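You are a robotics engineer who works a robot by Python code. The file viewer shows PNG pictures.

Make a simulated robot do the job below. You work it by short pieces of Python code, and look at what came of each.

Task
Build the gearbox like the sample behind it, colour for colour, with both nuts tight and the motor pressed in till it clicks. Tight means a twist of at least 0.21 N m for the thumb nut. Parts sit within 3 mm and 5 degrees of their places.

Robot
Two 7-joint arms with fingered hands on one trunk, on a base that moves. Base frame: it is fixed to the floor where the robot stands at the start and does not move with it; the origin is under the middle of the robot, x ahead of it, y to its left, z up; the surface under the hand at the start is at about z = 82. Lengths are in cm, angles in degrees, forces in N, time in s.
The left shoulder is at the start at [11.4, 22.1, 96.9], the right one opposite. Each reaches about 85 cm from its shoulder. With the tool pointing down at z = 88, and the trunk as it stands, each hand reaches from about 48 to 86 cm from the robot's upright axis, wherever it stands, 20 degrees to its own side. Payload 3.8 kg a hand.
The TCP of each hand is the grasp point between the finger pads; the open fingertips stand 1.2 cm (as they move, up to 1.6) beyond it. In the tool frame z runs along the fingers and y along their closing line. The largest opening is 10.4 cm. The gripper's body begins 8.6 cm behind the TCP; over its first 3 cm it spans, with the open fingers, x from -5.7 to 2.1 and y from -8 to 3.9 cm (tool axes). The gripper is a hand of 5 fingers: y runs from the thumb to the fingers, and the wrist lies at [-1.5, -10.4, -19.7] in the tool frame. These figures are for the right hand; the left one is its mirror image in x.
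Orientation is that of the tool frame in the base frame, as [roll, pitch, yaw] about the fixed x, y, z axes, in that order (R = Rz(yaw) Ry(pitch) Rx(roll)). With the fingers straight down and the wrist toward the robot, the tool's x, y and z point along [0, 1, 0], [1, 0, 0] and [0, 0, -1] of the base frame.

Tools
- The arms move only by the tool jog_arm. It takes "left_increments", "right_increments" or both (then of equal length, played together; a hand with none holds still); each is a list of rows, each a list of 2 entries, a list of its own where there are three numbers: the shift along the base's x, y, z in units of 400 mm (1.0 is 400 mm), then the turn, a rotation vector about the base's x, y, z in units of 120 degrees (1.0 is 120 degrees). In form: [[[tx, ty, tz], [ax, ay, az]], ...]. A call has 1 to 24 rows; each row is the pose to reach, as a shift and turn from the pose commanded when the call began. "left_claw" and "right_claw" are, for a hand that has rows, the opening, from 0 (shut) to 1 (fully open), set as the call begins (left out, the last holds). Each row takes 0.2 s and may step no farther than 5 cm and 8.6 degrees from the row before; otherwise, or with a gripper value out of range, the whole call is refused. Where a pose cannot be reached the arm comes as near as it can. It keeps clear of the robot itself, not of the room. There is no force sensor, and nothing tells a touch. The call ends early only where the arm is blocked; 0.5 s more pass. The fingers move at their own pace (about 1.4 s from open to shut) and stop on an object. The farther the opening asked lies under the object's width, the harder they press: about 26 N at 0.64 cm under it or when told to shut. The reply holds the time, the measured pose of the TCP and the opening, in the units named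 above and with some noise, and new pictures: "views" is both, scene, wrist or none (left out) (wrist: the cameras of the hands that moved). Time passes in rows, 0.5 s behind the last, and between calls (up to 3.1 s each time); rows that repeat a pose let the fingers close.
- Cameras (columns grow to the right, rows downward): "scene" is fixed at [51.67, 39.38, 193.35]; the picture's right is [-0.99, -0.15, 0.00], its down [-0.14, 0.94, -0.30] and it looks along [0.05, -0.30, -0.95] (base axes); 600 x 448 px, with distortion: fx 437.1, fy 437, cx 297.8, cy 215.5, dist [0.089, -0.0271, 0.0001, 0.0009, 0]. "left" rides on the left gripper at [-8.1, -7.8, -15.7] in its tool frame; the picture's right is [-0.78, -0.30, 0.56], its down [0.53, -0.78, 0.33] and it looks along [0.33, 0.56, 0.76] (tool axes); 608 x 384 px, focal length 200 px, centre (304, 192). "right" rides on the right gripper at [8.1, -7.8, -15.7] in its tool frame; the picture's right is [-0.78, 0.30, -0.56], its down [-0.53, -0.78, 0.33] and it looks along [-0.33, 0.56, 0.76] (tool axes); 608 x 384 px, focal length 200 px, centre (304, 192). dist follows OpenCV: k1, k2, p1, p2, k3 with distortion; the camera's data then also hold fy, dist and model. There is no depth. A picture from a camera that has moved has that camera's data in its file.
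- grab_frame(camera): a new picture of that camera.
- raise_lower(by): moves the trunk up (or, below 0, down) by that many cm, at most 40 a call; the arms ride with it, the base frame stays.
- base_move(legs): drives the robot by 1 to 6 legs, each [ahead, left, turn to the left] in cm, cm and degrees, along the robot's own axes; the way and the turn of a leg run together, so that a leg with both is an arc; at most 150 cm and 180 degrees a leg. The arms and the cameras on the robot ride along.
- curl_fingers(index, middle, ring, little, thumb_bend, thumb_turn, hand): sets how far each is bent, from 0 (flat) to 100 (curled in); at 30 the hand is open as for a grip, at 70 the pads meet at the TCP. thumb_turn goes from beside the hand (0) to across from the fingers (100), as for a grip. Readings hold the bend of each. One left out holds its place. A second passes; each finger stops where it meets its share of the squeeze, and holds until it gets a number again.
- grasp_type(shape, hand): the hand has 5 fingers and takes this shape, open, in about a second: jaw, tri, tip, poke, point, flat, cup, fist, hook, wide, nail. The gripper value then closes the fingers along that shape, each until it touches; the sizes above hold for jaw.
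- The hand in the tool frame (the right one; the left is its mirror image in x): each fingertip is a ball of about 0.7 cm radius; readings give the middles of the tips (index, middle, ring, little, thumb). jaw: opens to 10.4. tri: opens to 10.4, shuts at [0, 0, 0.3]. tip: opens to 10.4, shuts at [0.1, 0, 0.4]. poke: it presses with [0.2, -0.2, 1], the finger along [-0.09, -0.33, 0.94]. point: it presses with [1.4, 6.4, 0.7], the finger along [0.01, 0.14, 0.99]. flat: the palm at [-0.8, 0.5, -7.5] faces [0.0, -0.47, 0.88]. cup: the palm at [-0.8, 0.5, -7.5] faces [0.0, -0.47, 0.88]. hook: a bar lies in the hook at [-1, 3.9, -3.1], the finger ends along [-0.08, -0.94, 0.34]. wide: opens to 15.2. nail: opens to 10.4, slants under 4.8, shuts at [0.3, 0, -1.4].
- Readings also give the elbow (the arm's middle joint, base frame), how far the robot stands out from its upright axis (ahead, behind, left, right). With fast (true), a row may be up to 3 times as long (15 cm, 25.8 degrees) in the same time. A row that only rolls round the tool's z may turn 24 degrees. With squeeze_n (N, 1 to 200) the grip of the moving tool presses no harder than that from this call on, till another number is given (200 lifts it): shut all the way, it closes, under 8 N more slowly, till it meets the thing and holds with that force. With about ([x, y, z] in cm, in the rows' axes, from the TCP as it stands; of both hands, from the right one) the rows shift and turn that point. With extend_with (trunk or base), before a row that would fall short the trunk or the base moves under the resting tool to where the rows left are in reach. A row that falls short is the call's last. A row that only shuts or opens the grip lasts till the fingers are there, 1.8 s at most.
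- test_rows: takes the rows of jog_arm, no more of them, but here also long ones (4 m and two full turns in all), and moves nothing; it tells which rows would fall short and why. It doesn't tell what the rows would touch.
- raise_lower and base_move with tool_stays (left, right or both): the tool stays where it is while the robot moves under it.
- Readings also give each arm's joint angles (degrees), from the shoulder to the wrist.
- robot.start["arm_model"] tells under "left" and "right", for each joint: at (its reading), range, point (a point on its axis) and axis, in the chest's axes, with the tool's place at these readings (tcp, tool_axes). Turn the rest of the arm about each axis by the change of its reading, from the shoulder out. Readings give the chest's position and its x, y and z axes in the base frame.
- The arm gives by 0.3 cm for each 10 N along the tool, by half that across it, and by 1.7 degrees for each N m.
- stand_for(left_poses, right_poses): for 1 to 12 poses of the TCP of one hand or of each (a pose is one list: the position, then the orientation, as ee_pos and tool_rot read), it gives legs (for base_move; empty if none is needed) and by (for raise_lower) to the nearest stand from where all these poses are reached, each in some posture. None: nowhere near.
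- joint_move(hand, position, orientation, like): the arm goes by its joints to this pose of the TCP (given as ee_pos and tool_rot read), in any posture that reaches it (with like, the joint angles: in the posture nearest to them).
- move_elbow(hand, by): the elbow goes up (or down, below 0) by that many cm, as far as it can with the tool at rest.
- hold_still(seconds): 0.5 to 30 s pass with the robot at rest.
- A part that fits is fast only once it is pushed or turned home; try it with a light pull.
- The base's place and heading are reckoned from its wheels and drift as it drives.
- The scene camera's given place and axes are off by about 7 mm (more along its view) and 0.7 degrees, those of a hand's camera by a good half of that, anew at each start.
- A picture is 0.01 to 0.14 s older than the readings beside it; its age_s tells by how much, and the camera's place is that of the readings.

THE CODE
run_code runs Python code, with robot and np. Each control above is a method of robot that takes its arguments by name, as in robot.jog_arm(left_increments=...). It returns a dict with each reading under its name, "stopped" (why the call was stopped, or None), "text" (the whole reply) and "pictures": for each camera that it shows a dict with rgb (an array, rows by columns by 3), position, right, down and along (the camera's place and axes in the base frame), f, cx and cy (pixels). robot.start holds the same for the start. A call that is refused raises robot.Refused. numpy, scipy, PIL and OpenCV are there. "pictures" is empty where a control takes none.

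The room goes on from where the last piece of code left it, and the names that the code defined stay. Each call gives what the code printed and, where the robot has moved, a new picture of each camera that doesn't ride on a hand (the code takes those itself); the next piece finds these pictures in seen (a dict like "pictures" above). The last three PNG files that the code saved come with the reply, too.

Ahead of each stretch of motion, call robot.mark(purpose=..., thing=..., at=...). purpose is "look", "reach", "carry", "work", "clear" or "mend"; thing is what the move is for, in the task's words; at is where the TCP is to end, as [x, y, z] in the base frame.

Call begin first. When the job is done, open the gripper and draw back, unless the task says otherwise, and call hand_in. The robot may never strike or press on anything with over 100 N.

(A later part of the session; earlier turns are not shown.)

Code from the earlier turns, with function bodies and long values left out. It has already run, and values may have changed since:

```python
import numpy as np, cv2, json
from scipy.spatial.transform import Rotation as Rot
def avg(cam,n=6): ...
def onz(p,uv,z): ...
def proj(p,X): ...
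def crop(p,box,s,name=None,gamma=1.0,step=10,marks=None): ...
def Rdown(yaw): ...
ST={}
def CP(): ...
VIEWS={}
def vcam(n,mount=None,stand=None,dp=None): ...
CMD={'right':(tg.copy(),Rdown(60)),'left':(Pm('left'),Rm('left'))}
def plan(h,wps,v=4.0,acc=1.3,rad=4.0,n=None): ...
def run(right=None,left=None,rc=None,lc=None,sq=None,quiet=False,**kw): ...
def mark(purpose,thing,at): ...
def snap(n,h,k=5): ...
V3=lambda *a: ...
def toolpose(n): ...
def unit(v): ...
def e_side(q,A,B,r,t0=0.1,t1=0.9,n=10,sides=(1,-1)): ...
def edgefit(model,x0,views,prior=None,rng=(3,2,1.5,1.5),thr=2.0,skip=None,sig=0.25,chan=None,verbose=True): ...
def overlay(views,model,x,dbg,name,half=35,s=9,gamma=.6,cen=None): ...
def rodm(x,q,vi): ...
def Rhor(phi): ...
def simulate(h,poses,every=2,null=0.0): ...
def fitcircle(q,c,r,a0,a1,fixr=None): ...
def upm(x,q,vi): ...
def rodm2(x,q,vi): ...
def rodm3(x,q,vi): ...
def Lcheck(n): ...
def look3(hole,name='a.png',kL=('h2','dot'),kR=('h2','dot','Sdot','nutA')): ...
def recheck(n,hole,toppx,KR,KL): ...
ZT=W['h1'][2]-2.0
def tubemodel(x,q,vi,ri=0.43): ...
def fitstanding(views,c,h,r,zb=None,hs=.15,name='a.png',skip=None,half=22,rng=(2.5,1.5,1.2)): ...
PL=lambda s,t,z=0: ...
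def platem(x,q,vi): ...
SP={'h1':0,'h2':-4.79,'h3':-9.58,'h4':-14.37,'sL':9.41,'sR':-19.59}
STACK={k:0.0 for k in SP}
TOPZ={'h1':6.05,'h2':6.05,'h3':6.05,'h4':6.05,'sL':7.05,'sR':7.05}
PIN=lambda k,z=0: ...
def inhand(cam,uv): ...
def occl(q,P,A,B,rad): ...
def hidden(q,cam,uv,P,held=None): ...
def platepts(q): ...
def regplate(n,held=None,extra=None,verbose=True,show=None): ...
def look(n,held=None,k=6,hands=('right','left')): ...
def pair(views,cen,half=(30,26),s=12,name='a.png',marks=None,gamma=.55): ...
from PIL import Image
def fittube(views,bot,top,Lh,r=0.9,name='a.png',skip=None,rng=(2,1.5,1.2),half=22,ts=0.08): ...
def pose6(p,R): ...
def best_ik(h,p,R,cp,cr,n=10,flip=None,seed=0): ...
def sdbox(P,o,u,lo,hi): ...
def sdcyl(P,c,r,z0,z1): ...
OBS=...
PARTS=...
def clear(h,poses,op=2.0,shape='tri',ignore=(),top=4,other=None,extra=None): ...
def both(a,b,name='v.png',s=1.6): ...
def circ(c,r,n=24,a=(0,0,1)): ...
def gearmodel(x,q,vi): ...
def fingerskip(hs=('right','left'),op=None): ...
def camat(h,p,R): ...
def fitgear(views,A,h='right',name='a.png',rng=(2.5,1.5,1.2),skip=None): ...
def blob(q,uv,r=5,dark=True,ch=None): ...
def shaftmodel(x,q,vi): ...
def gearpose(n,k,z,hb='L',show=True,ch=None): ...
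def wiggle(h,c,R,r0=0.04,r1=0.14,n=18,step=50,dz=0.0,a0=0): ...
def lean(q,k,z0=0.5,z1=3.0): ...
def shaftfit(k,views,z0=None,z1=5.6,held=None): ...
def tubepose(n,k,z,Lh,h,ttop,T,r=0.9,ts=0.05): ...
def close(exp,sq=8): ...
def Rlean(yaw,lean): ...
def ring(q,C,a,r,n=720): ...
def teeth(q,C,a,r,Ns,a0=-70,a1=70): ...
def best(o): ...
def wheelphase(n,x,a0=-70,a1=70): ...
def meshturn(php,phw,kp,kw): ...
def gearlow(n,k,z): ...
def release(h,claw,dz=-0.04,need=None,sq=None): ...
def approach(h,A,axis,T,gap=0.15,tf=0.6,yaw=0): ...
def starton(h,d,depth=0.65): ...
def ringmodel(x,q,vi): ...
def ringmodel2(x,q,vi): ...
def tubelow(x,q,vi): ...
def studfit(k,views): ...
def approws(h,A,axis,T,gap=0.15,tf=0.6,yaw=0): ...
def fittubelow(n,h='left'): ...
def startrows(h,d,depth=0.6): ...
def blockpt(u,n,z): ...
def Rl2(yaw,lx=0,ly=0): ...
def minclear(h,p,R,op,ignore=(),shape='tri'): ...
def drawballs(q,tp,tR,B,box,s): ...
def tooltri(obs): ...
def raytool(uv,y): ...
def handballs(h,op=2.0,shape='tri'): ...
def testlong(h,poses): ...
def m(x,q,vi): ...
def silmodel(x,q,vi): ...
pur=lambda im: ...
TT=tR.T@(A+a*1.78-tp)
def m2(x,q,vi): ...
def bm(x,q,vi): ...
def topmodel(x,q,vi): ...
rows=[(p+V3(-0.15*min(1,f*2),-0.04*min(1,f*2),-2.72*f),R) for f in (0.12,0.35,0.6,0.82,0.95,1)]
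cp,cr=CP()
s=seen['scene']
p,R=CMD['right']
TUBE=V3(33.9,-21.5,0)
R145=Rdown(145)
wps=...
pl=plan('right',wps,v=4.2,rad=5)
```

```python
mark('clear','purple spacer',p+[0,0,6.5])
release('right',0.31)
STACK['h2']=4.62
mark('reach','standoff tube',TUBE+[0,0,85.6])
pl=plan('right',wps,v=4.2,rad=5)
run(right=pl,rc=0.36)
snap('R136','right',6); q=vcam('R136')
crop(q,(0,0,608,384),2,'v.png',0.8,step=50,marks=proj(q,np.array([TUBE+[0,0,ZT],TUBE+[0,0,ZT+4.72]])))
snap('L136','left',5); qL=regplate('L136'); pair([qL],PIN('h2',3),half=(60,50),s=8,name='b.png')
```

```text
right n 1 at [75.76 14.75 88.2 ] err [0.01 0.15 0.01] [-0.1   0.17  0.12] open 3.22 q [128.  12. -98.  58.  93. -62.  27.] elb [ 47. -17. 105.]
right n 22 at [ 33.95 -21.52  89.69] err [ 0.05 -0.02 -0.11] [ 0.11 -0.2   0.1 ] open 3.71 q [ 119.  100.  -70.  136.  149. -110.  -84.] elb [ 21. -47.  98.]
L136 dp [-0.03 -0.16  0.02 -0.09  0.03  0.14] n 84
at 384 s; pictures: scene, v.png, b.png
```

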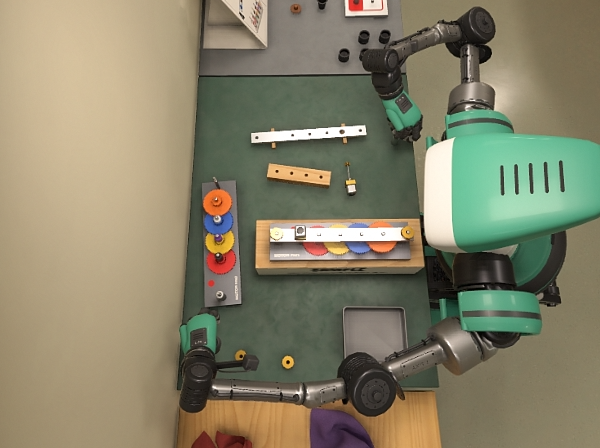

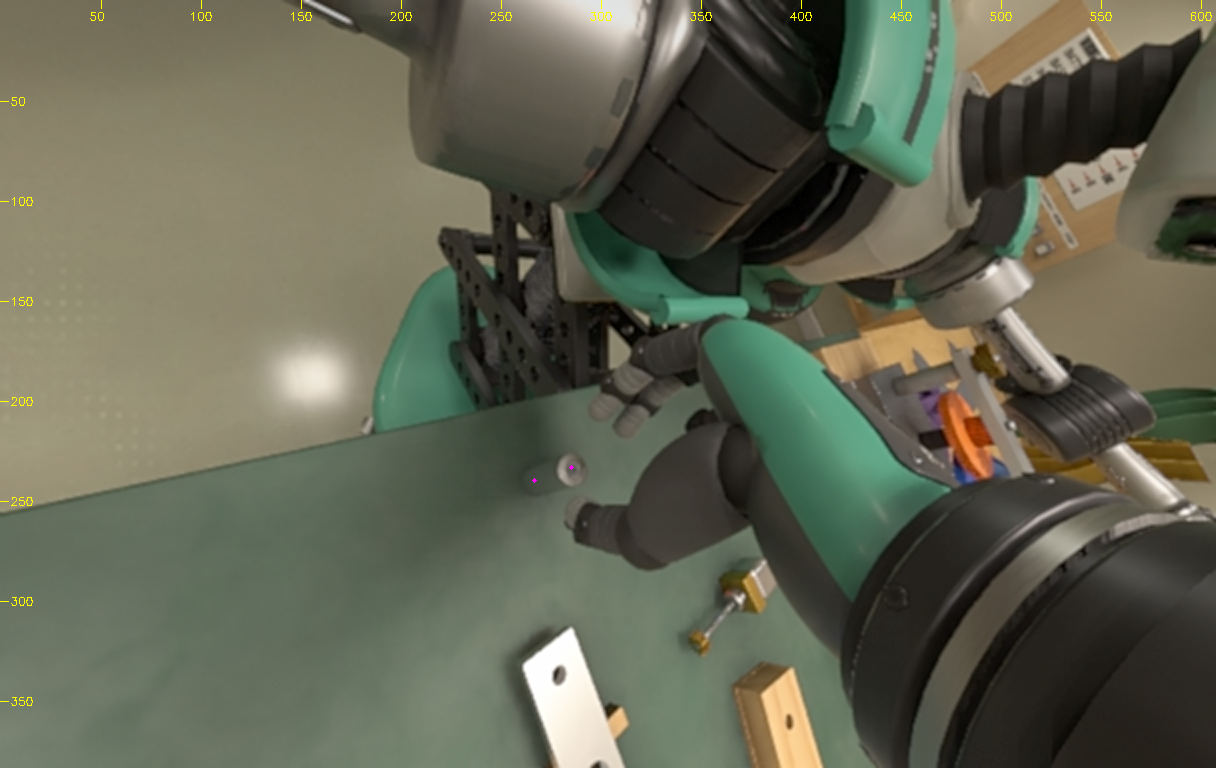

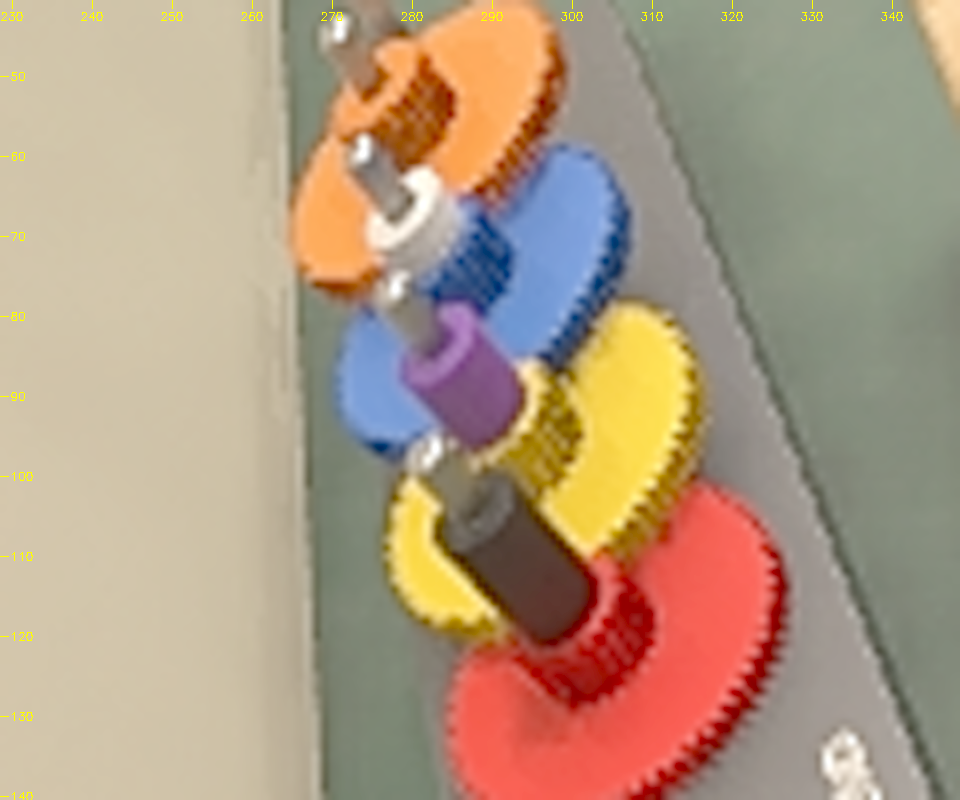

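```python
uv=blob(q,proj(q,TUBE+[0,0,ZT+4.72]),4); X=onz(q,uv,ZT+4.72); print(uv,X, X-CMD['right'][0])
xs=fitstanding([q],X,4.72,.9,hs=.03,half=26)
s=avg('scene',6)
crop(s,(240,112,380,156),8,'s.png',1.5,step=10)
```

```text
[285.48 234.55] [ 34.06 -21.48  86.63] [ 0.16  0.02 -3.17]
fit [34.059, -21.419, 81.911, -0.0, -0.0, 4.731, 0.893] sd [0.01, 0.024, 0.02, 0.002, 0.002, 0.029, 0.009] n [45] med 0.21 px
at 384 s; pictures: a.png, s.png
```

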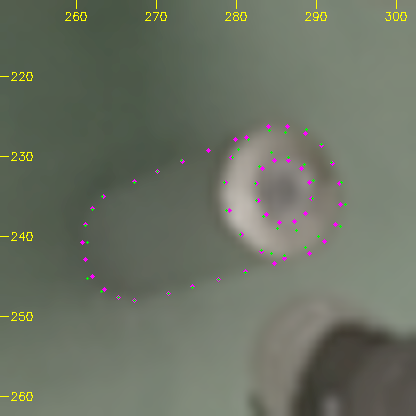

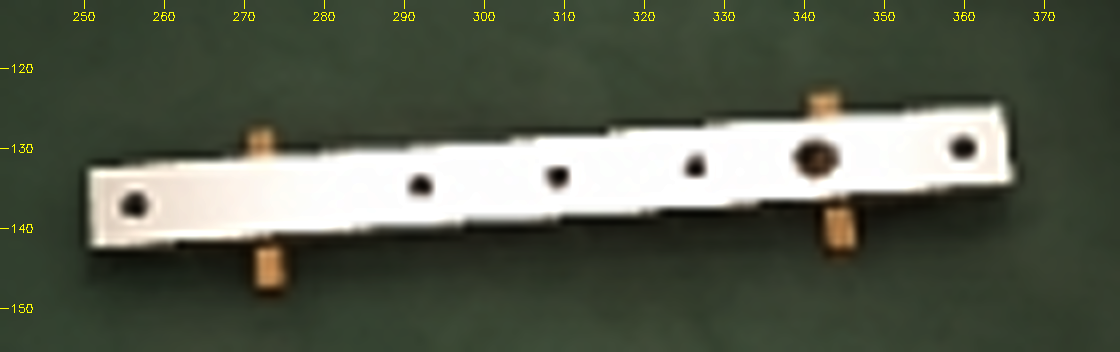

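```python
TUBE=V3(34.06,-21.44,0)
g=TUBE-R145@V3(0.05,-0.03,0)+[0,0,85.65]
run(right=[(g+[0,0,d],R145) for d in (3.5,2.4,1.2,0.35,0)])
run(right=[(g,R145)]*4,rc=0,sq=8)
```

```text
right n 5 at [ 34.07 -21.38  85.6 ] err [ 0.01  0.   -0.05] [ 0.11 -0.2   0.1 ] open 3.71 q [ 115.  103.  -75.  140.  142. -106.  -90.] elb [ 19. -47.  98.]
right n 4 at [ 34.07 -21.39  85.62] err [ 0.01 -0.01 -0.03] [ 0.11 -0.2   0.1 ] open 1.14 q [ 115.  103.  -75.  140.  142. -106.  -90.] elb [ 19. -47.  98.]
at 388 s; pictures: scene
```

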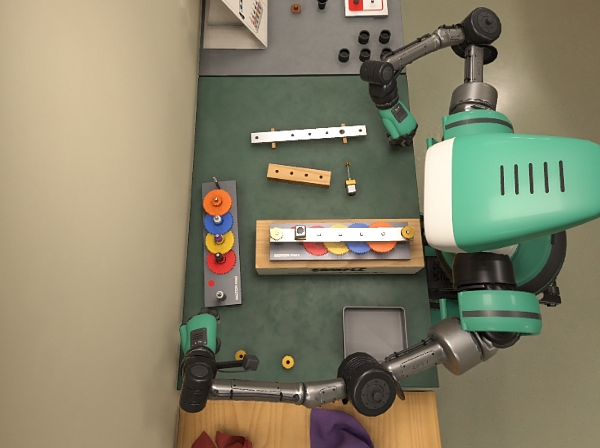

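```python
snap('R137','right',6); q=vcam('R137'); tp,tR=toolpose('R137')
uv=blob(q,proj(q,TUBE+[0,0,ZT+4.72]),5); X=onz(q,uv,ZT+4.72); print(uv,X, tR.T@(X-tp))
x=fittube([q],TUBE+[0,0,ZT],X,4.72,skip=fingerskip(('right',)),half=30,ts=.03,rng=(1.5,1.2,1.0))
print(tR.T@(x[:3]-tp), ST['right_opening'])
TS=PIN('sR',7.1); print(TS, PL(0,0,0), SP if 'SP' in globals() else None)
qL=vcam('L136'); pair([qL],TS-[0,0,2],half=(40,28),s=12,name='b.png',marks=np.array([TS,PIN('sR',0)]))
```

```text
[304.44 224.78] [ 33.88 -21.54  86.63] [ 0.27  0.02 -0.97]
fit [33.882, -21.218, 81.157, -0.017, 0.045, 4.733, 0.886] sd [0.04, 0.205, 0.363, 0.006, 0.016, 0.043, 0.022] n [31] med 0.22 px
[0.04 0.2  4.5 ] 1.14
[79.21  0.39 91.01] [74.49 19.41 83.91] {'h1': 0, 'h2': -4.79, 'h3': -9.58, 'h4': -14.37, 'sL': 9.41, 'sR': -19.59}
at 388 s; pictures: a.png, b.png
```

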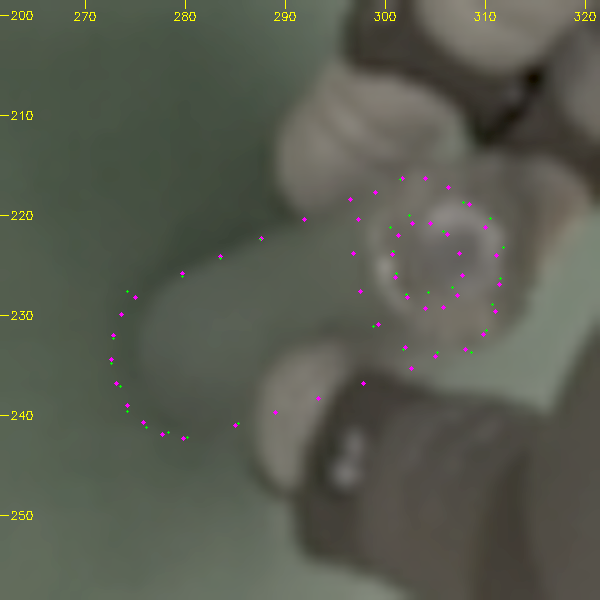

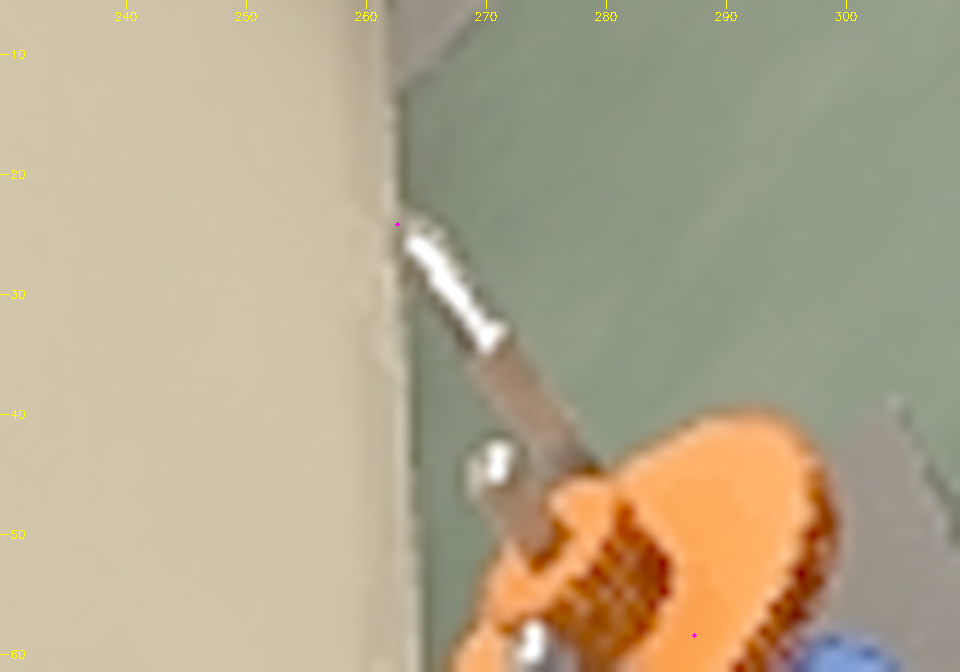

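```python
p,R=CMD['right']
R30=Rdown(30)
TBr=V3(0.18,0.02,3.72)
hov=TS+[0,0,1.3]-R30@TBr-V3(-0.03,0.08,0.1)
wps=[(p+[0,0,5],R),(V3(46,-18,94.5),Rdown(122)),(V3(66,-6,97.5),Rdown(68)),(hov+[0,0,1.6],R30),(hov,R30)]
pre=[(p+[0,0,d],R) for d in (0.3,0.9)]
sv=CMD['right']; CMD['right']=pre[-1]; pl=pre+plan('right',wps,v=4.0,acc=1.1,rad=4); CMD['right']=sv
ex=np.array([[0.18,0,z,0.9] for z in (0,1,2,2.8)])
clear('right',pl[3:],1.2,ignore=('tubeR',),top=6,extra=ex); simulate('right',pl,every=4); print(len(pl))
mark('carry','standoff tube',PIN('sR',0)+[0,0,3.72])
run(right=pl)
OBS.pop('tubeR',None)
qR,qL=look('138',held=(TS+[0,0,1.3],TS+[0,0,6],1.2))
pair([qR,qL],TS+[0,0,1.0],half=(40,30),s=7,name='b.png',marks=np.array([TS,PIN('sR',0)]))
```

```text
clear right sR 1.2 @20 [0.2, 0.0, 2.8]; wall 2.7 @20 [-4.7, 2.6, -8.9]; table 3.0 @0 [0.2, 0.0, 2.8]; h4 4.9 @20 [0.2, 0.0, 2.8]; head 7.2 @2 [-1.8, -0.5, -11.5]; rack 8.5 @9 [0.2, 0.0, 2.8]
0 [ 34.06 -21.38  85.95] q [ 115.  103.  -74.  139.  142. -106.  -89.] err 0.0 m 5 elb [ 19. -47.  98.] wr [ 43. -26. 106.] cam [ 36. -32. 102.]
4 [ 35.05 -21.1   90.53] q [ 119.   98.  -69.  134.  149. -110.  -82.] err 0.0 m 5 elb [ 22. -47.  98.] wr [ 44. -26. 110.] cam [ 36. -32. 106.]
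8 [ 47.77 -16.91  94.75] q [ 119.   78.  -68.  112.  139. -101.  -60.] err 0.0 m 14 elb [ 31. -44.  99.] wr [ 54. -26. 114.] cam [ 44. -28. 110.]
12 [ 57.91 -10.85  96.29] q [122.  64. -71.  99. 125. -88. -38.] err 0.0 m 27 elb [ 37. -40. 101.] wr [ 59. -21. 116.] cam [ 50. -19. 112.]
16 [67.92 -5.12 97.5 ] q [127.  49. -78.  85. 108. -79. -15.] err 0.0 m 36 elb [ 42. -35. 103.] wr [ 64. -15. 117.] cam [ 57.  -8. 113.]
20 [77.35 -0.76 97.52] q [130.  32. -85.  65.  94. -73.   7.] err 0.0 m 40 elb [ 45. -27. 106.] wr [ 70.  -8. 117.] cam [ 66.   1. 113.]
23 [79.31  0.15 95.93] q [129.  29. -87.  61.  91. -71.  12.] err 0.0 m 41 elb [ 46. -25. 105.] wr [ 71.  -6. 116.] cam [ 69.   3. 112.]
24
right n 24 at [79.37  0.13 95.84] err [ 0.06 -0.02 -0.09] [ 0.01 -0.22  0.  ] open 1.14 q [130.  28. -91.  61.  93. -69.  12.] elb [ 46. -25. 106.]
R138 dp [ 0.05 -0.02 -0.03  0.06  0.08  0.07] n 92
L138 dp [-0.02 -0.13  0.01 -0.02  0.01  0.06] n 81
at 393 s; pictures: scene, b.png
```

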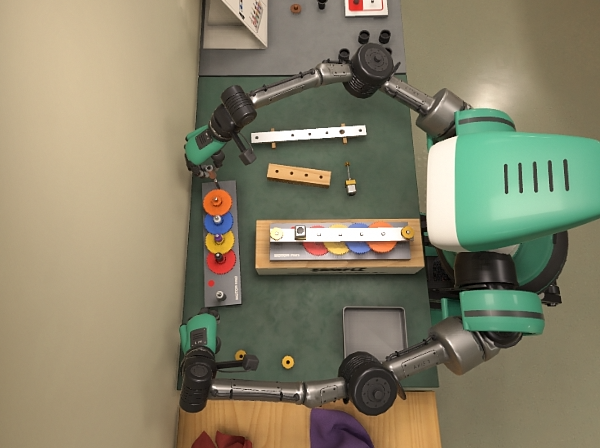

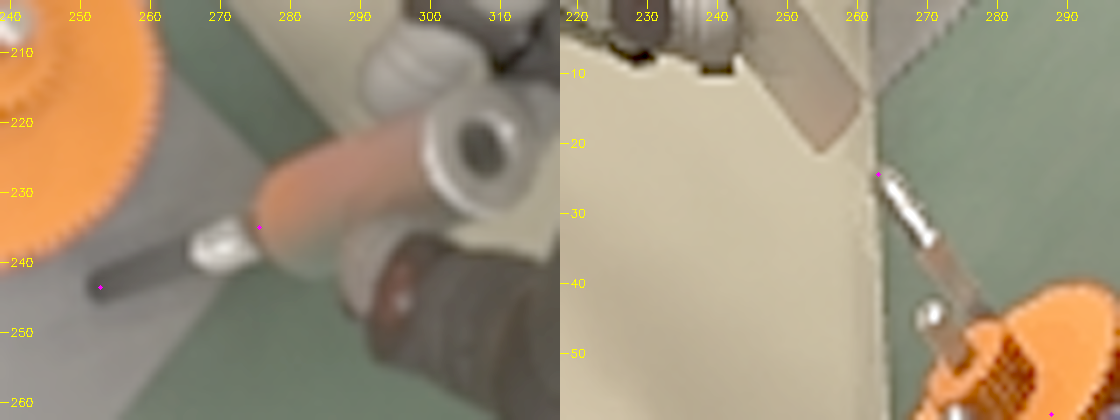

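```python
def studfit2(k,views,t0=(.15,.45),t1=(.7,.95)):
    def m(x,q,vi): return e_side(q,PIN(k,0)+[x[0],x[1],0],PIN(k,7.1)+[x[0],x[1],0],x[2+vi],t0[vi],t1[vi],16)
    x_,sd,dbg=edgefit(m,np.r_[0,0,.39,.39],views,thr=1,rng=(1.5,1,1),verbose=False); print(k,x_,sd); overlay(views,m,x_,dbg,'a.png',half=26,s=10,gamma=.8); return x_
xs=studfit2('sR',[qR,qL])
TS=PIN('sR',7.1)+[xs[0],xs[1],0]
TB=TBr.copy(); TA=V3(0,0,-1)
xt=fittubelow('138','right'); tp,tR=toolpose('R138'); print(tR.T@(xt[:3]-tp), tR.T@unit([xt[3],xt[4],1]))
```

```text
sR [ 0.1  -0.02  0.38  0.35] [0.02 0.01 0.01 0.01]
fit [79.36, 0.234, 92.307, -0.046, 0.006] sd [0.015, 0.014, 0.017, 0.005, 0.005] n [18, 38] med 0.20 px
tube bottom [ 0.05 -0.13  1.3 ] tool-CMD [-0.06 -0.03  0.06]
[0.06 0.15 3.68] [ 0.03 -0.04 -1.  ]
at 393 s; pictures: a.png, b.png
```

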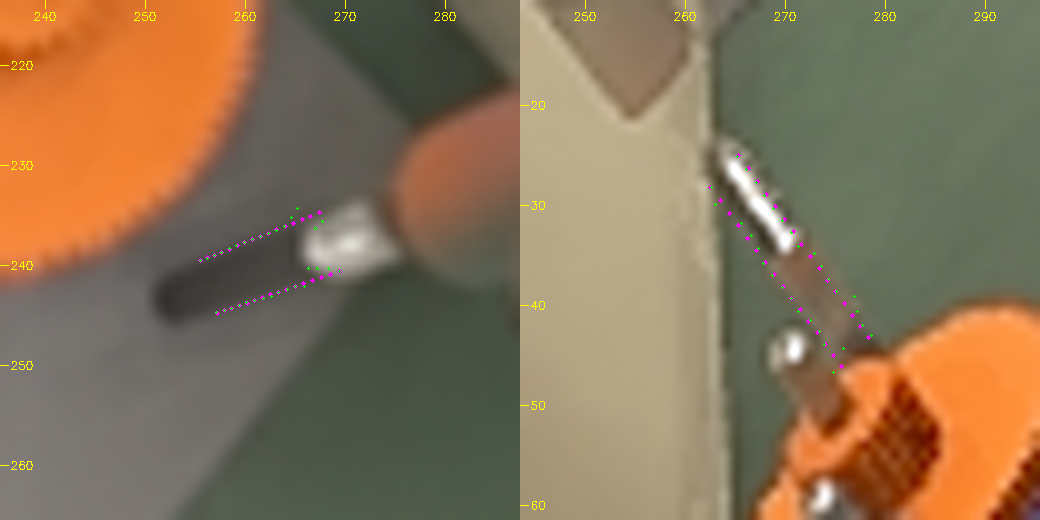

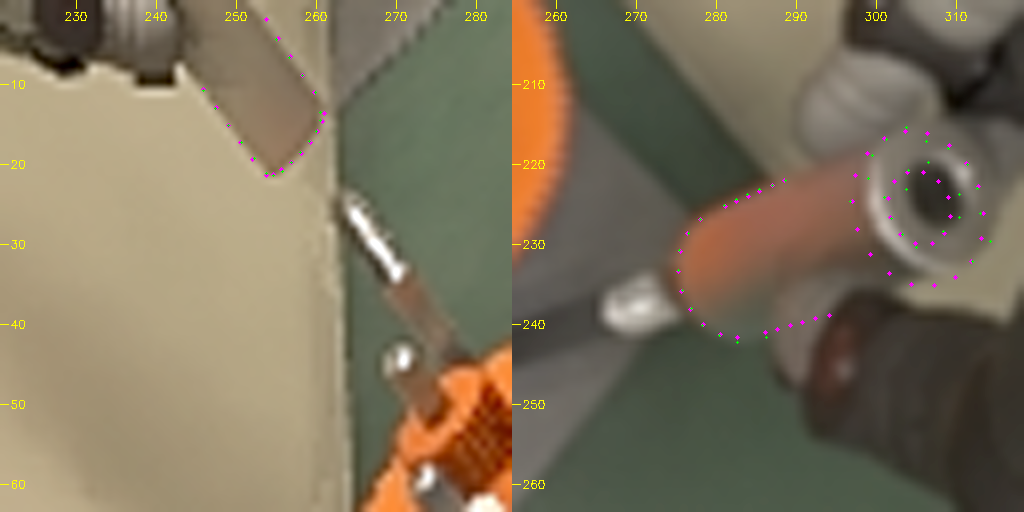

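```python
TB=tR.T@(xt[:3]-tp); TA=unit(V3(0.02,-0.02,-1))
approach('right',xt[:3],[0,0,1],TS,gap=0.25,tf=0)
qR,qL=look('139',held=(TS+[0,0,.2],TS+[0,0,5],1.2))
xs=studfit2('sR',[qR,qL],t1=(.6,.9)); TS=PIN('sR',7.1)+[xs[0],xs[1],0]
xt=fittubelow('139','right'); tp,tR=toolpose('R139'); print(tR.T@(xt[:3]-tp), tR.T@unit([xt[3],xt[4],1]))
```

```text
move [-0.05  0.13 -1.05]
right n 4 at [79.14  0.3  95.01] err [-0.12  0.02  0.13] [-0.17 -0.1  -0.  ] open 1.14 q [130.  29. -91.  63.  92. -68.  13.] elb [ 46. -25. 106.]
R139 dp [ 0.02  0.01  0.   -0.01  0.03  0.08] n 86
L139 dp [ 0.02  0.07 -0.03  0.41 -0.09 -0.1 ] n 81
sR [ 0.04 -0.    0.39  0.36] [0.02 0.01 0.01 0.01]
fit [79.236, 0.371, 91.254, 0.017, 0.014] sd [0.018, 0.017, 0.023, 0.005, 0.004] n [17, 43] med 0.23 px
tube bottom [-0.01 -0.02  0.25] tool-CMD [-0.07 -0.01  0.04]
[0.08 0.09 3.66] [-0.    0.02 -1.  ]
at 394 s; pictures: scene, a.png, b.png
```

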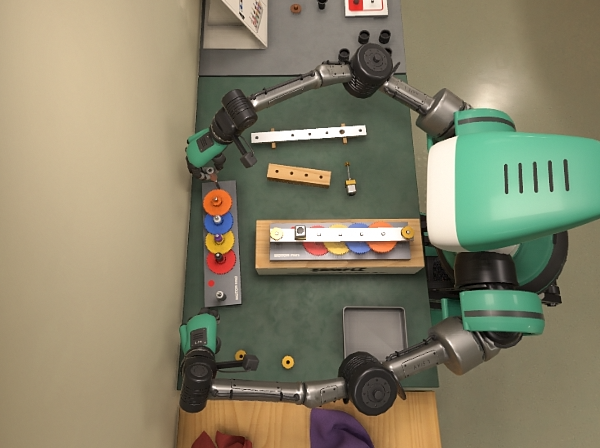

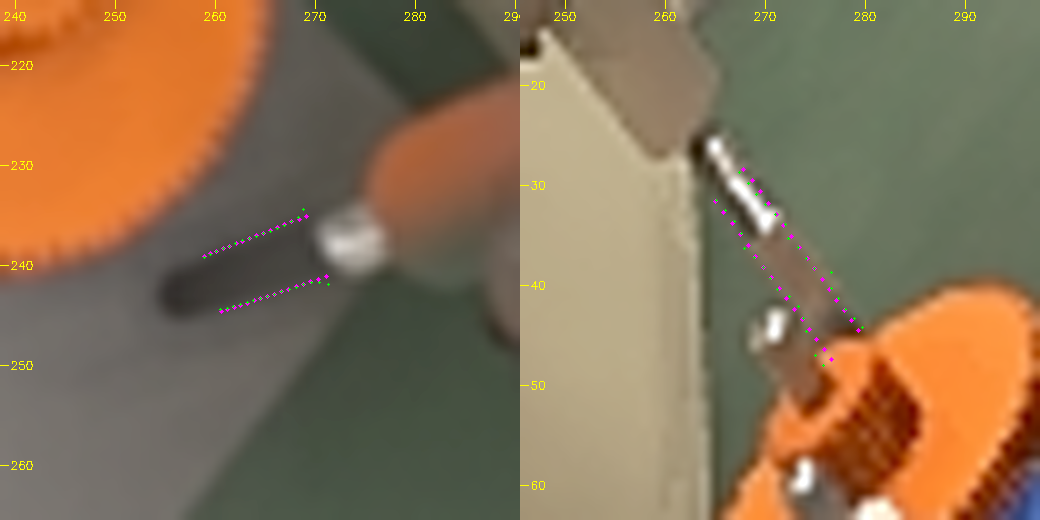

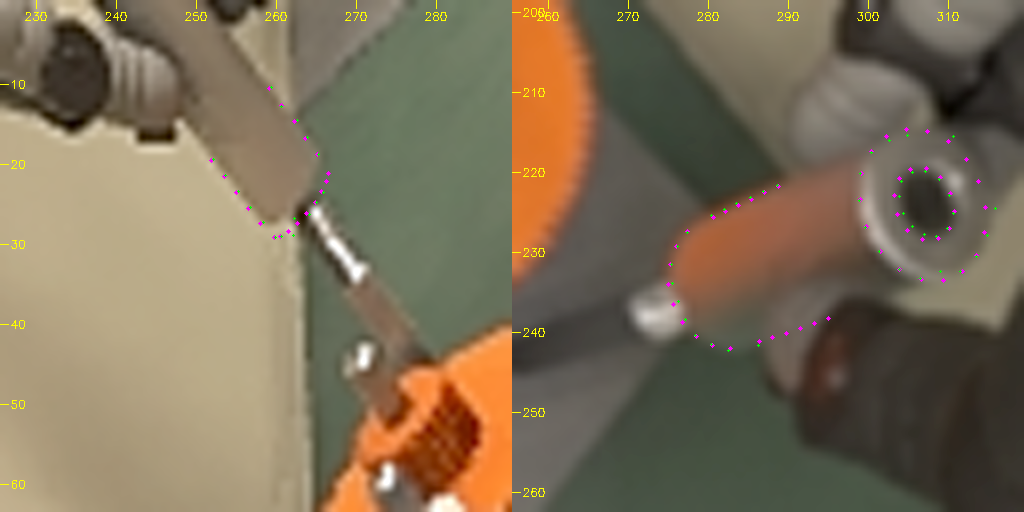

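```python
starton('right',[0.0,0.01],depth=0.95)
qR,qL=look('140',held=(TS+[0,0,-.7],TS+[0,0,4],1.2))
TB=V3(0.08,0.09,3.66); TA=unit(V3(0,0.02,-1))
xt=fittubelow('140','right'); tp,tR=toolpose('R140'); print(tR.T@(xt[:3]-tp), tR.T@unit([xt[3],xt[4],1]))
```

```text
right n 4 at [79.15  0.26 93.96] err [-0.11 -0.03  0.03] [-0.17 -0.1  -0.  ] open 1.14 q [131.  30. -94.  65.  94. -66.  14.] elb [ 45. -26. 106.]
R140 dp [ 0.12  0.19 -0.11 -0.09 -0.01  0.02] n 86
L140 dp [ 0.01  0.01 -0.    0.26 -0.05 -0.05] n 79
fit [79.107, 0.423, 90.382, 0.005, 0.01] sd [0.014, 0.013, 0.022, 0.004, 0.005] n [19, 41] med 0.17 px
tube bottom [-0.14  0.04 -0.63] tool-CMD [-0.16  0.   -0.02]
[0.13 0.07 3.52] [ 0.    0.01 -1.  ]
at 396 s; pictures: scene, b.png
```

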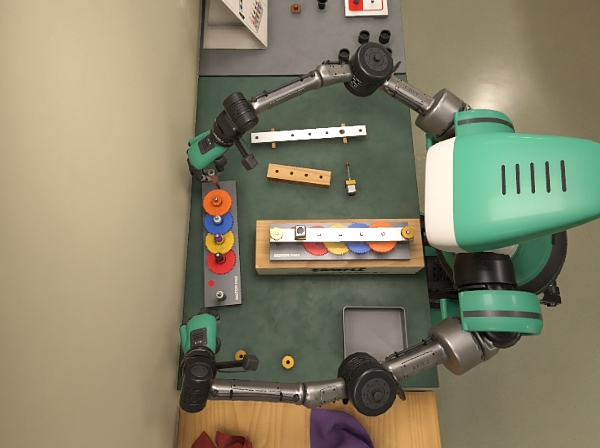

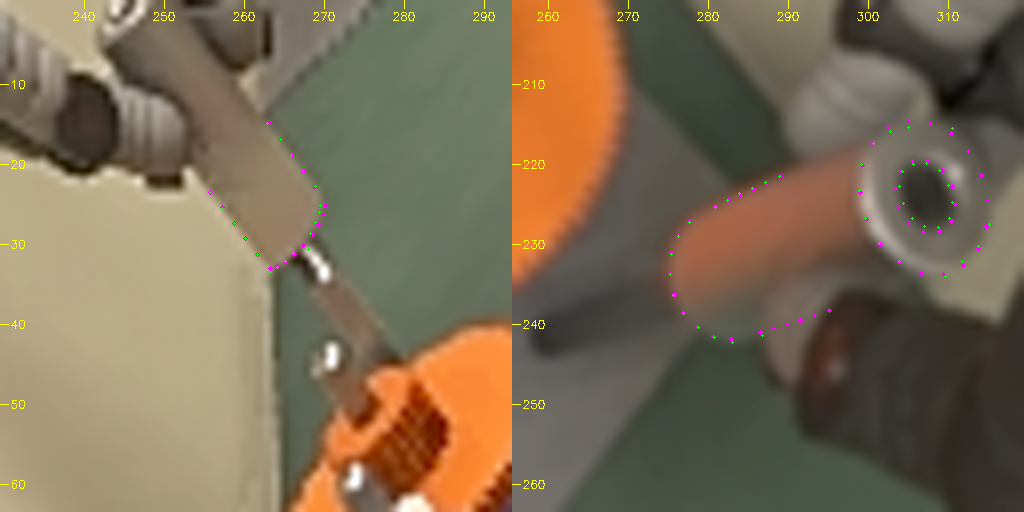

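```python
p,R=CMD['right']
axp=p+R@V3(0.08,0.08,0)
rows=[]
for f,g_ in zip((0.05,0.17,0.34,0.53,0.72,0.87,0.96,1.0),(0.08,0.27,0.5,0.73,0.92,1,1,1)):
    D=Rot.from_euler('z',-28*g_,degrees=True).as_matrix()
    rows.append((axp+D@(p-axp)+V3(0.03*g_,0,-6.3*f),D@R))
print(rows[-1][0]); clear('right',rows,1.2,ignore=('sR',))
run(right=rows)
qR,qL=look('141',held=(PIN('sR',0),PIN('sR',4.7),1.2))
tp,tR=toolpose('R141'); print('tool-CMD',tp-CMD['right'][0], 'bottom',tp+tR@V3(0.08,0.09,3.66)-PIN('sR',0))
pair([qR,qL],PIN('sR',2.5),half=(36,30),s=8,name='b.png',marks=np.array([PIN('sR',0),PIN('sR',4.72),TS]))
```

```text
[79.24  0.32 87.63]
  clear right wall 2.8 @0 [-4.7, 2.6, -8.9]; h4 3.7 @3 [0.8, 1.3, 0.4]; table 4.7 @7 [0.8, 1.3, 0.4]; sbar 7.9 @7 [8.5, -8.5, -16.7]
right n 8 at [79.15  0.3  89.41] err [-0.09 -0.02  1.78] [ 0.23 -0.89 -0.3 ] open 1.1 q [ 132.   28. -103.   72.   79.  -69.   54.] elb [ 46. -25. 106.]
R141 dp [ 0.01  0.02 -0.21 -0.09  0.01  0.17] n 28
L141 dp [-0.11 -0.02  0.05  0.03 -0.03  0.08] n 67
tool-CMD [-0.28  0.14  1.86] bottom [-0.1   0.16  1.92]
at 398 s; pictures: scene, b.png
```

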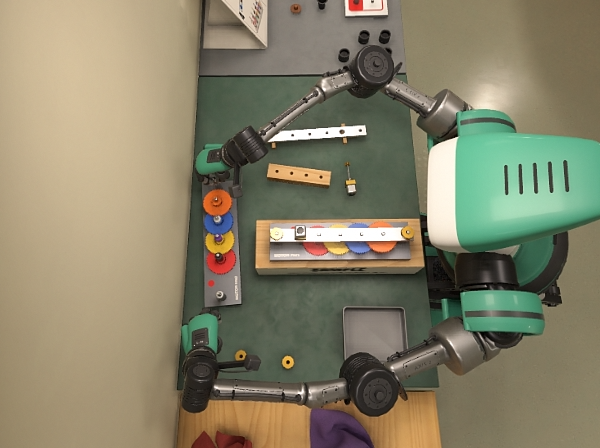

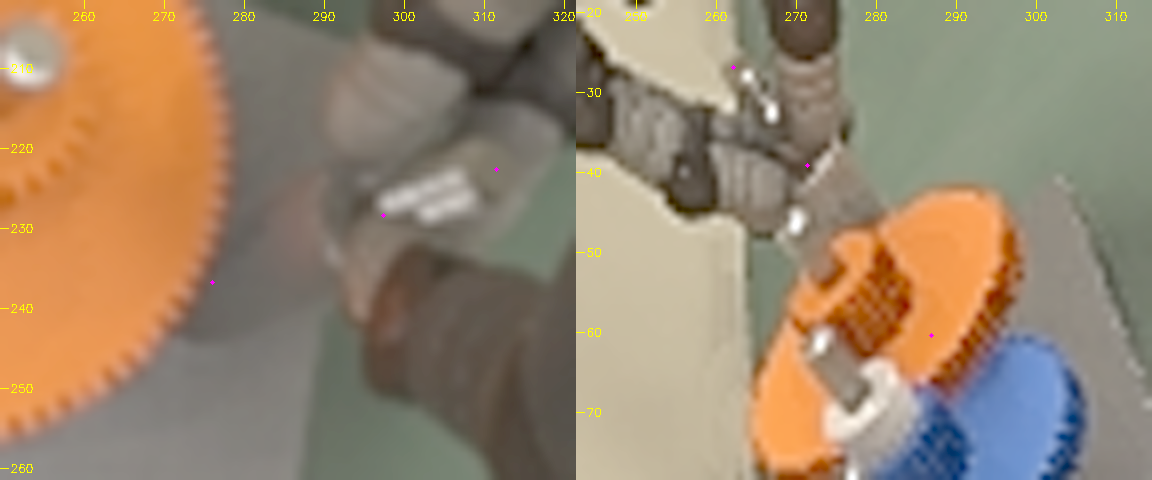

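```python
p,R=CMD['right']
mark('clear','standoff tube',p+[0,0,7])
run(right=[(p+[0,0,1.2],R),(p+[0,0,2.0],R),(p+[0,0,2.3],R)],rc=0.33)
qR,qL=look('142',held=(PIN('sR',0),PIN('sR',4.7),1.2))
pair([qR,qL],PIN('sR',2.5),half=(40,34),s=8,name='b.png',marks=np.array([PIN('sR',0),PIN('sR',4.72),TS]))
both(qR,qL)
```

```text
right n 3 at [79.13  0.41 90.01] err [-0.11  0.09  0.08] [-0.1 -0.  -0.2] open 3.54 q [ 133.   28. -102.   71.   80.  -70.   52.] elb [ 46. -25. 106.]
R142 dp [ 0.01  0.02 -0.05 -0.09  0.01  0.14] n 28
L142 dp [-0.05 -0.2   0.09 -0.06  0.02  0.1 ] n 69
at 399 s; pictures: scene, b.png, v.png
```

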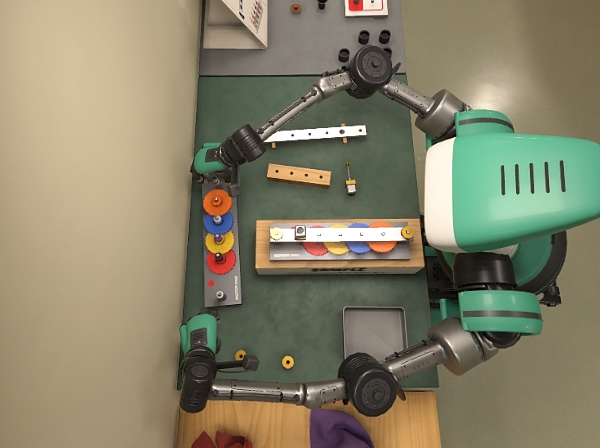

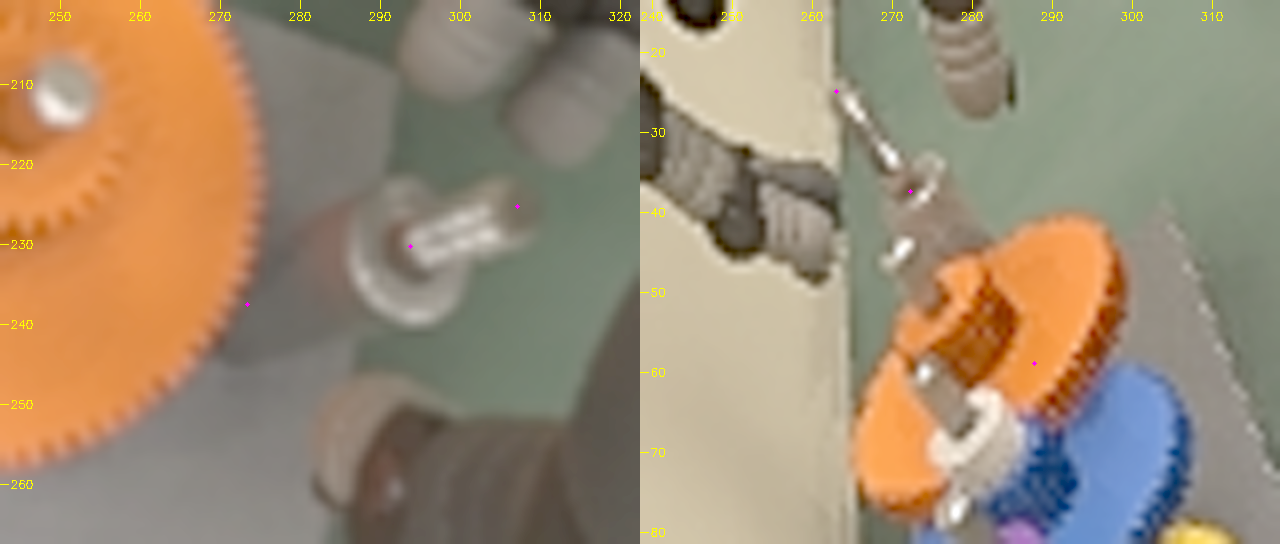

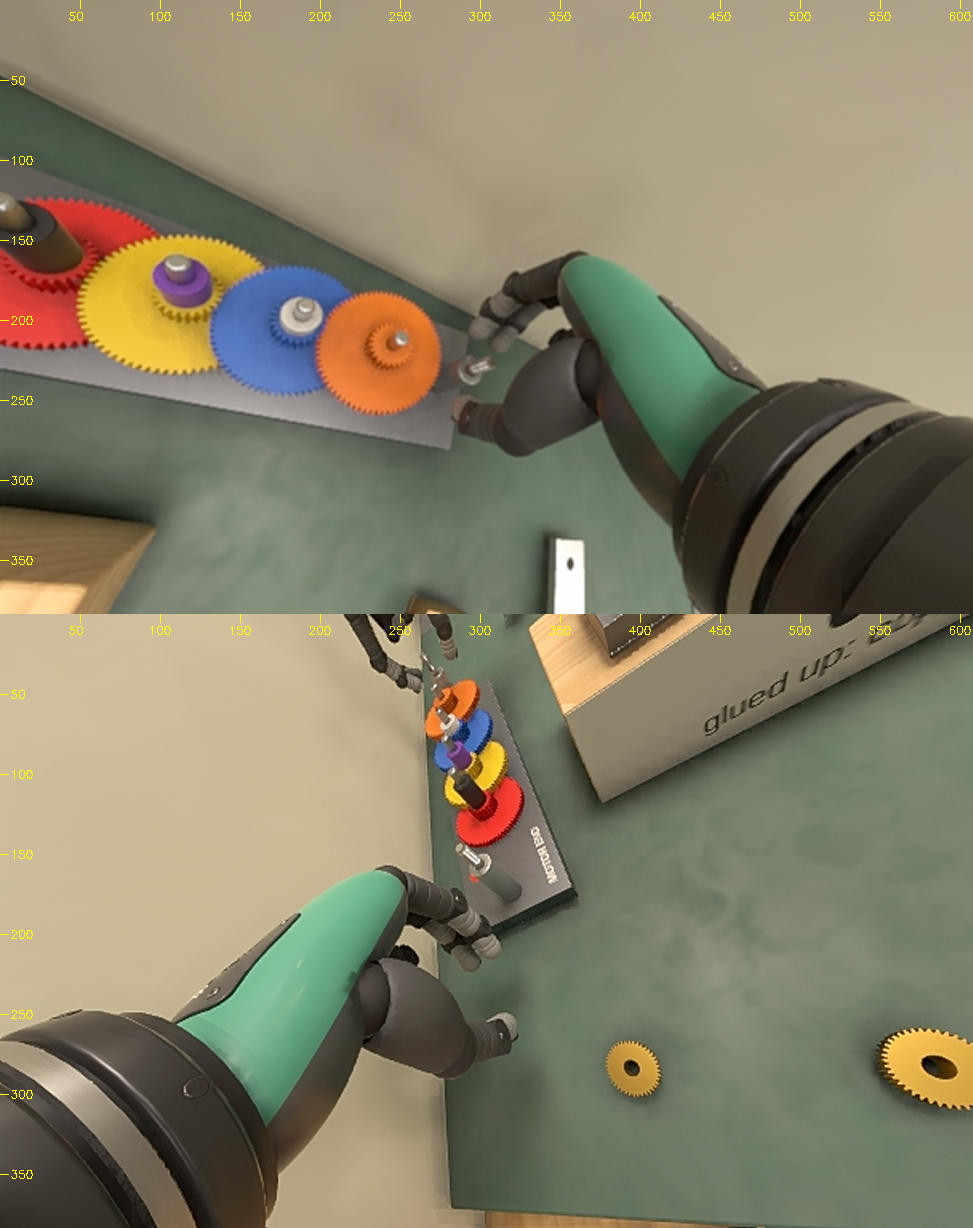

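```python
STACK['sR']=4.72
ims=[]
for k in ('h1','h2','h3','h4'):
    c=proj(qR,PIN(k,5.5)).astype(int); c[0]=max(c[0],24)
    a=crop(qR,(c[0]-24,c[1]-22,c[0]+24,c[1]+22),7,None,.8,marks=proj(qR,np.array([PIN(k,6.1),PIN(k,4.62)])))
    c=proj(qL,PIN(k,5.5)).astype(int)
    b=crop(qL,(c[0]-12,c[1]-11,c[0]+12,c[1]+11),14,None,.8,marks=proj(qL,np.array([PIN(k,6.1),PIN(k,4.62)])))
    ims.append(np.vstack([a,b]))
Image.fromarray(np.hstack(ims)).save('a.png')
```

```text
at 399 s; pictures: a.png
```

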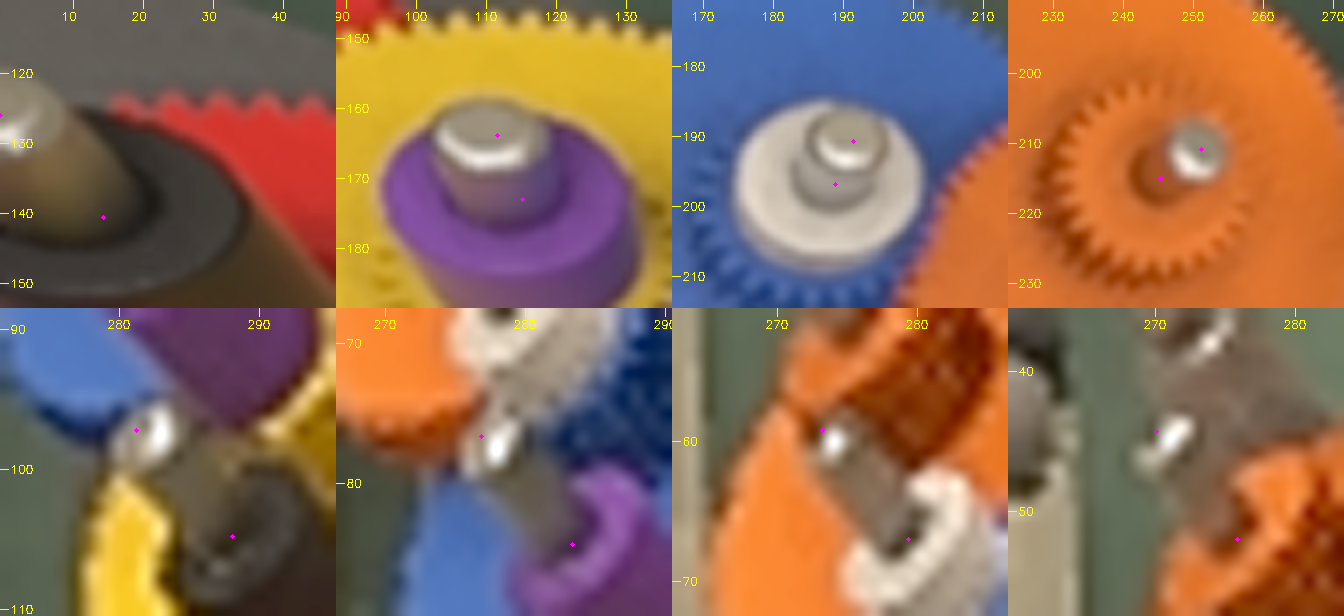

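```python
B0=V3(72.05,-16.09,83.83); B5=V3(43.79,-22.76,83.83); eb=unit(B5-B0); nb=V3(-eb[1],eb[0],0); print(np.linalg.norm(B5-B0), np.degrees(np.arctan2(eb[1],eb[0])))
SH=np.array([0,5.22,10.01,14.8,19.59,23.8,29.0])
res=[]
for n,V in VIEWS.items():
    if V['cam']=='S': continue
    q=vcam(n); P=B0+SH[:,None]*eb; d=(P-q['position'])@q['along']
    if (d<3).all(): continue
    uv=proj(q,P); ok=(d>3)&(uv[:,0]>5)&(uv[:,0]<603)&(uv[:,1]>5)&(uv[:,1]<379)&~inhand(V['cam'],uv)
    if ok.sum()>=2: res.append((round(float(np.min(d[ok])),1),n,ok.astype(int).tolist(),np.round(q['position']).tolist()))
for r_ in sorted(res)[:14]: print(r_)
```

```text
29.036468449176116 -166.71993459152696
(10.6, 'R88', [1, 1, 1, 1, 1, 1, 1], [48.0, -31.0, 100.0])
(10.7, 'R87', [1, 1, 1, 1, 1, 1, 1], [48.0, -31.0, 100.0])
(11.7, 'R90', [1, 1, 1, 0, 0, 0, 0], [67.0, -14.0, 106.0])
(11.7, 'R91', [1, 1, 1, 0, 0, 0, 0], [67.0, -14.0, 106.0])
(11.7, 'R92', [1, 1, 1, 0, 0, 0, 0], [67.0, -14.0, 106.0])
(11.7, 'R93', [1, 1, 1, 0, 0, 0, 0], [67.0, -14.0, 106.0])
(12.1, 'R105', [1, 1, 1, 0, 0, 0, 0], [67.0, -15.0, 106.0])
(12.1, 'R106', [1, 1, 1, 0, 0, 0, 0], [67.0, -15.0, 106.0])
(12.1, 'R108', [1, 1, 1, 0, 0, 0, 0], [67.0, -15.0, 106.0])
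(12.1, 'R109', [1, 1, 1, 0, 0, 0, 0], [67.0, -15.0, 106.0])
(12.1, 'R110', [1, 1, 1, 0, 0, 0, 0], [67.0, -15.0, 106.0])
(12.1, 'R111', [1, 1, 1, 0, 0, 0, 0], [67.0, -15.0, 106.0])
(12.1, 'R89', [1, 1, 1, 1, 1, 1, 1], [48.0, -31.0, 102.0])
(12.3, 'R107', [1, 1, 1, 0, 0, 0, 0], [67.0, -15.0, 106.0])
at 399 s; pictures: none, as the robot has not moved
```

```python
def rectify(q,O,e1,e2,s0,s1,t0,t1,ppc=36,gamma=1.0):
    S_,T_=np.meshgrid(np.arange(s0,s1,1/ppc),np.arange(t1,t0,-1/ppc)); P=O+S_[...,None]*e1+T_[...,None]*e2
    uv=proj(q,P.reshape(-1,3)).reshape(*S_.shape,2).astype(np.float32)
    im=cv2.remap(np.ascontiguousarray(q['rgb']),uv[...,0],uv[...,1],cv2.INTER_CUBIC)
    if gamma!=1: im=(255*(im/255.)**gamma).astype(np.uint8)
    im=np.ascontiguousarray(im)
    for s in range(int(np.ceil(s0)),int(s1)+1):
        X=int((s-s0)*ppc); cv2.line(im,(X,0),(X,6),(255,255,0),1); cv2.putText(im,str(s),(X-5,17),0,0.35,(255,255,0),1)
    for t in range(int(np.ceil(t0)),int(t1)+1):
        Y=int((t1-t)*ppc); cv2.line(im,(0,Y),(6,Y),(255,255,0),1); cv2.putText(im,str(t),(8,Y+4),0,0.35,(255,255,0),1)
    return im
ims=[rectify(vcam(n),B0,eb,nb,-3,32,-2.8,2.8,40) for n in ('R88','R89','R91','R108','R136')]
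Image.fromarray(np.vstack(ims)).save('a.png')
```

```text
at 399 s; pictures: a.png
```

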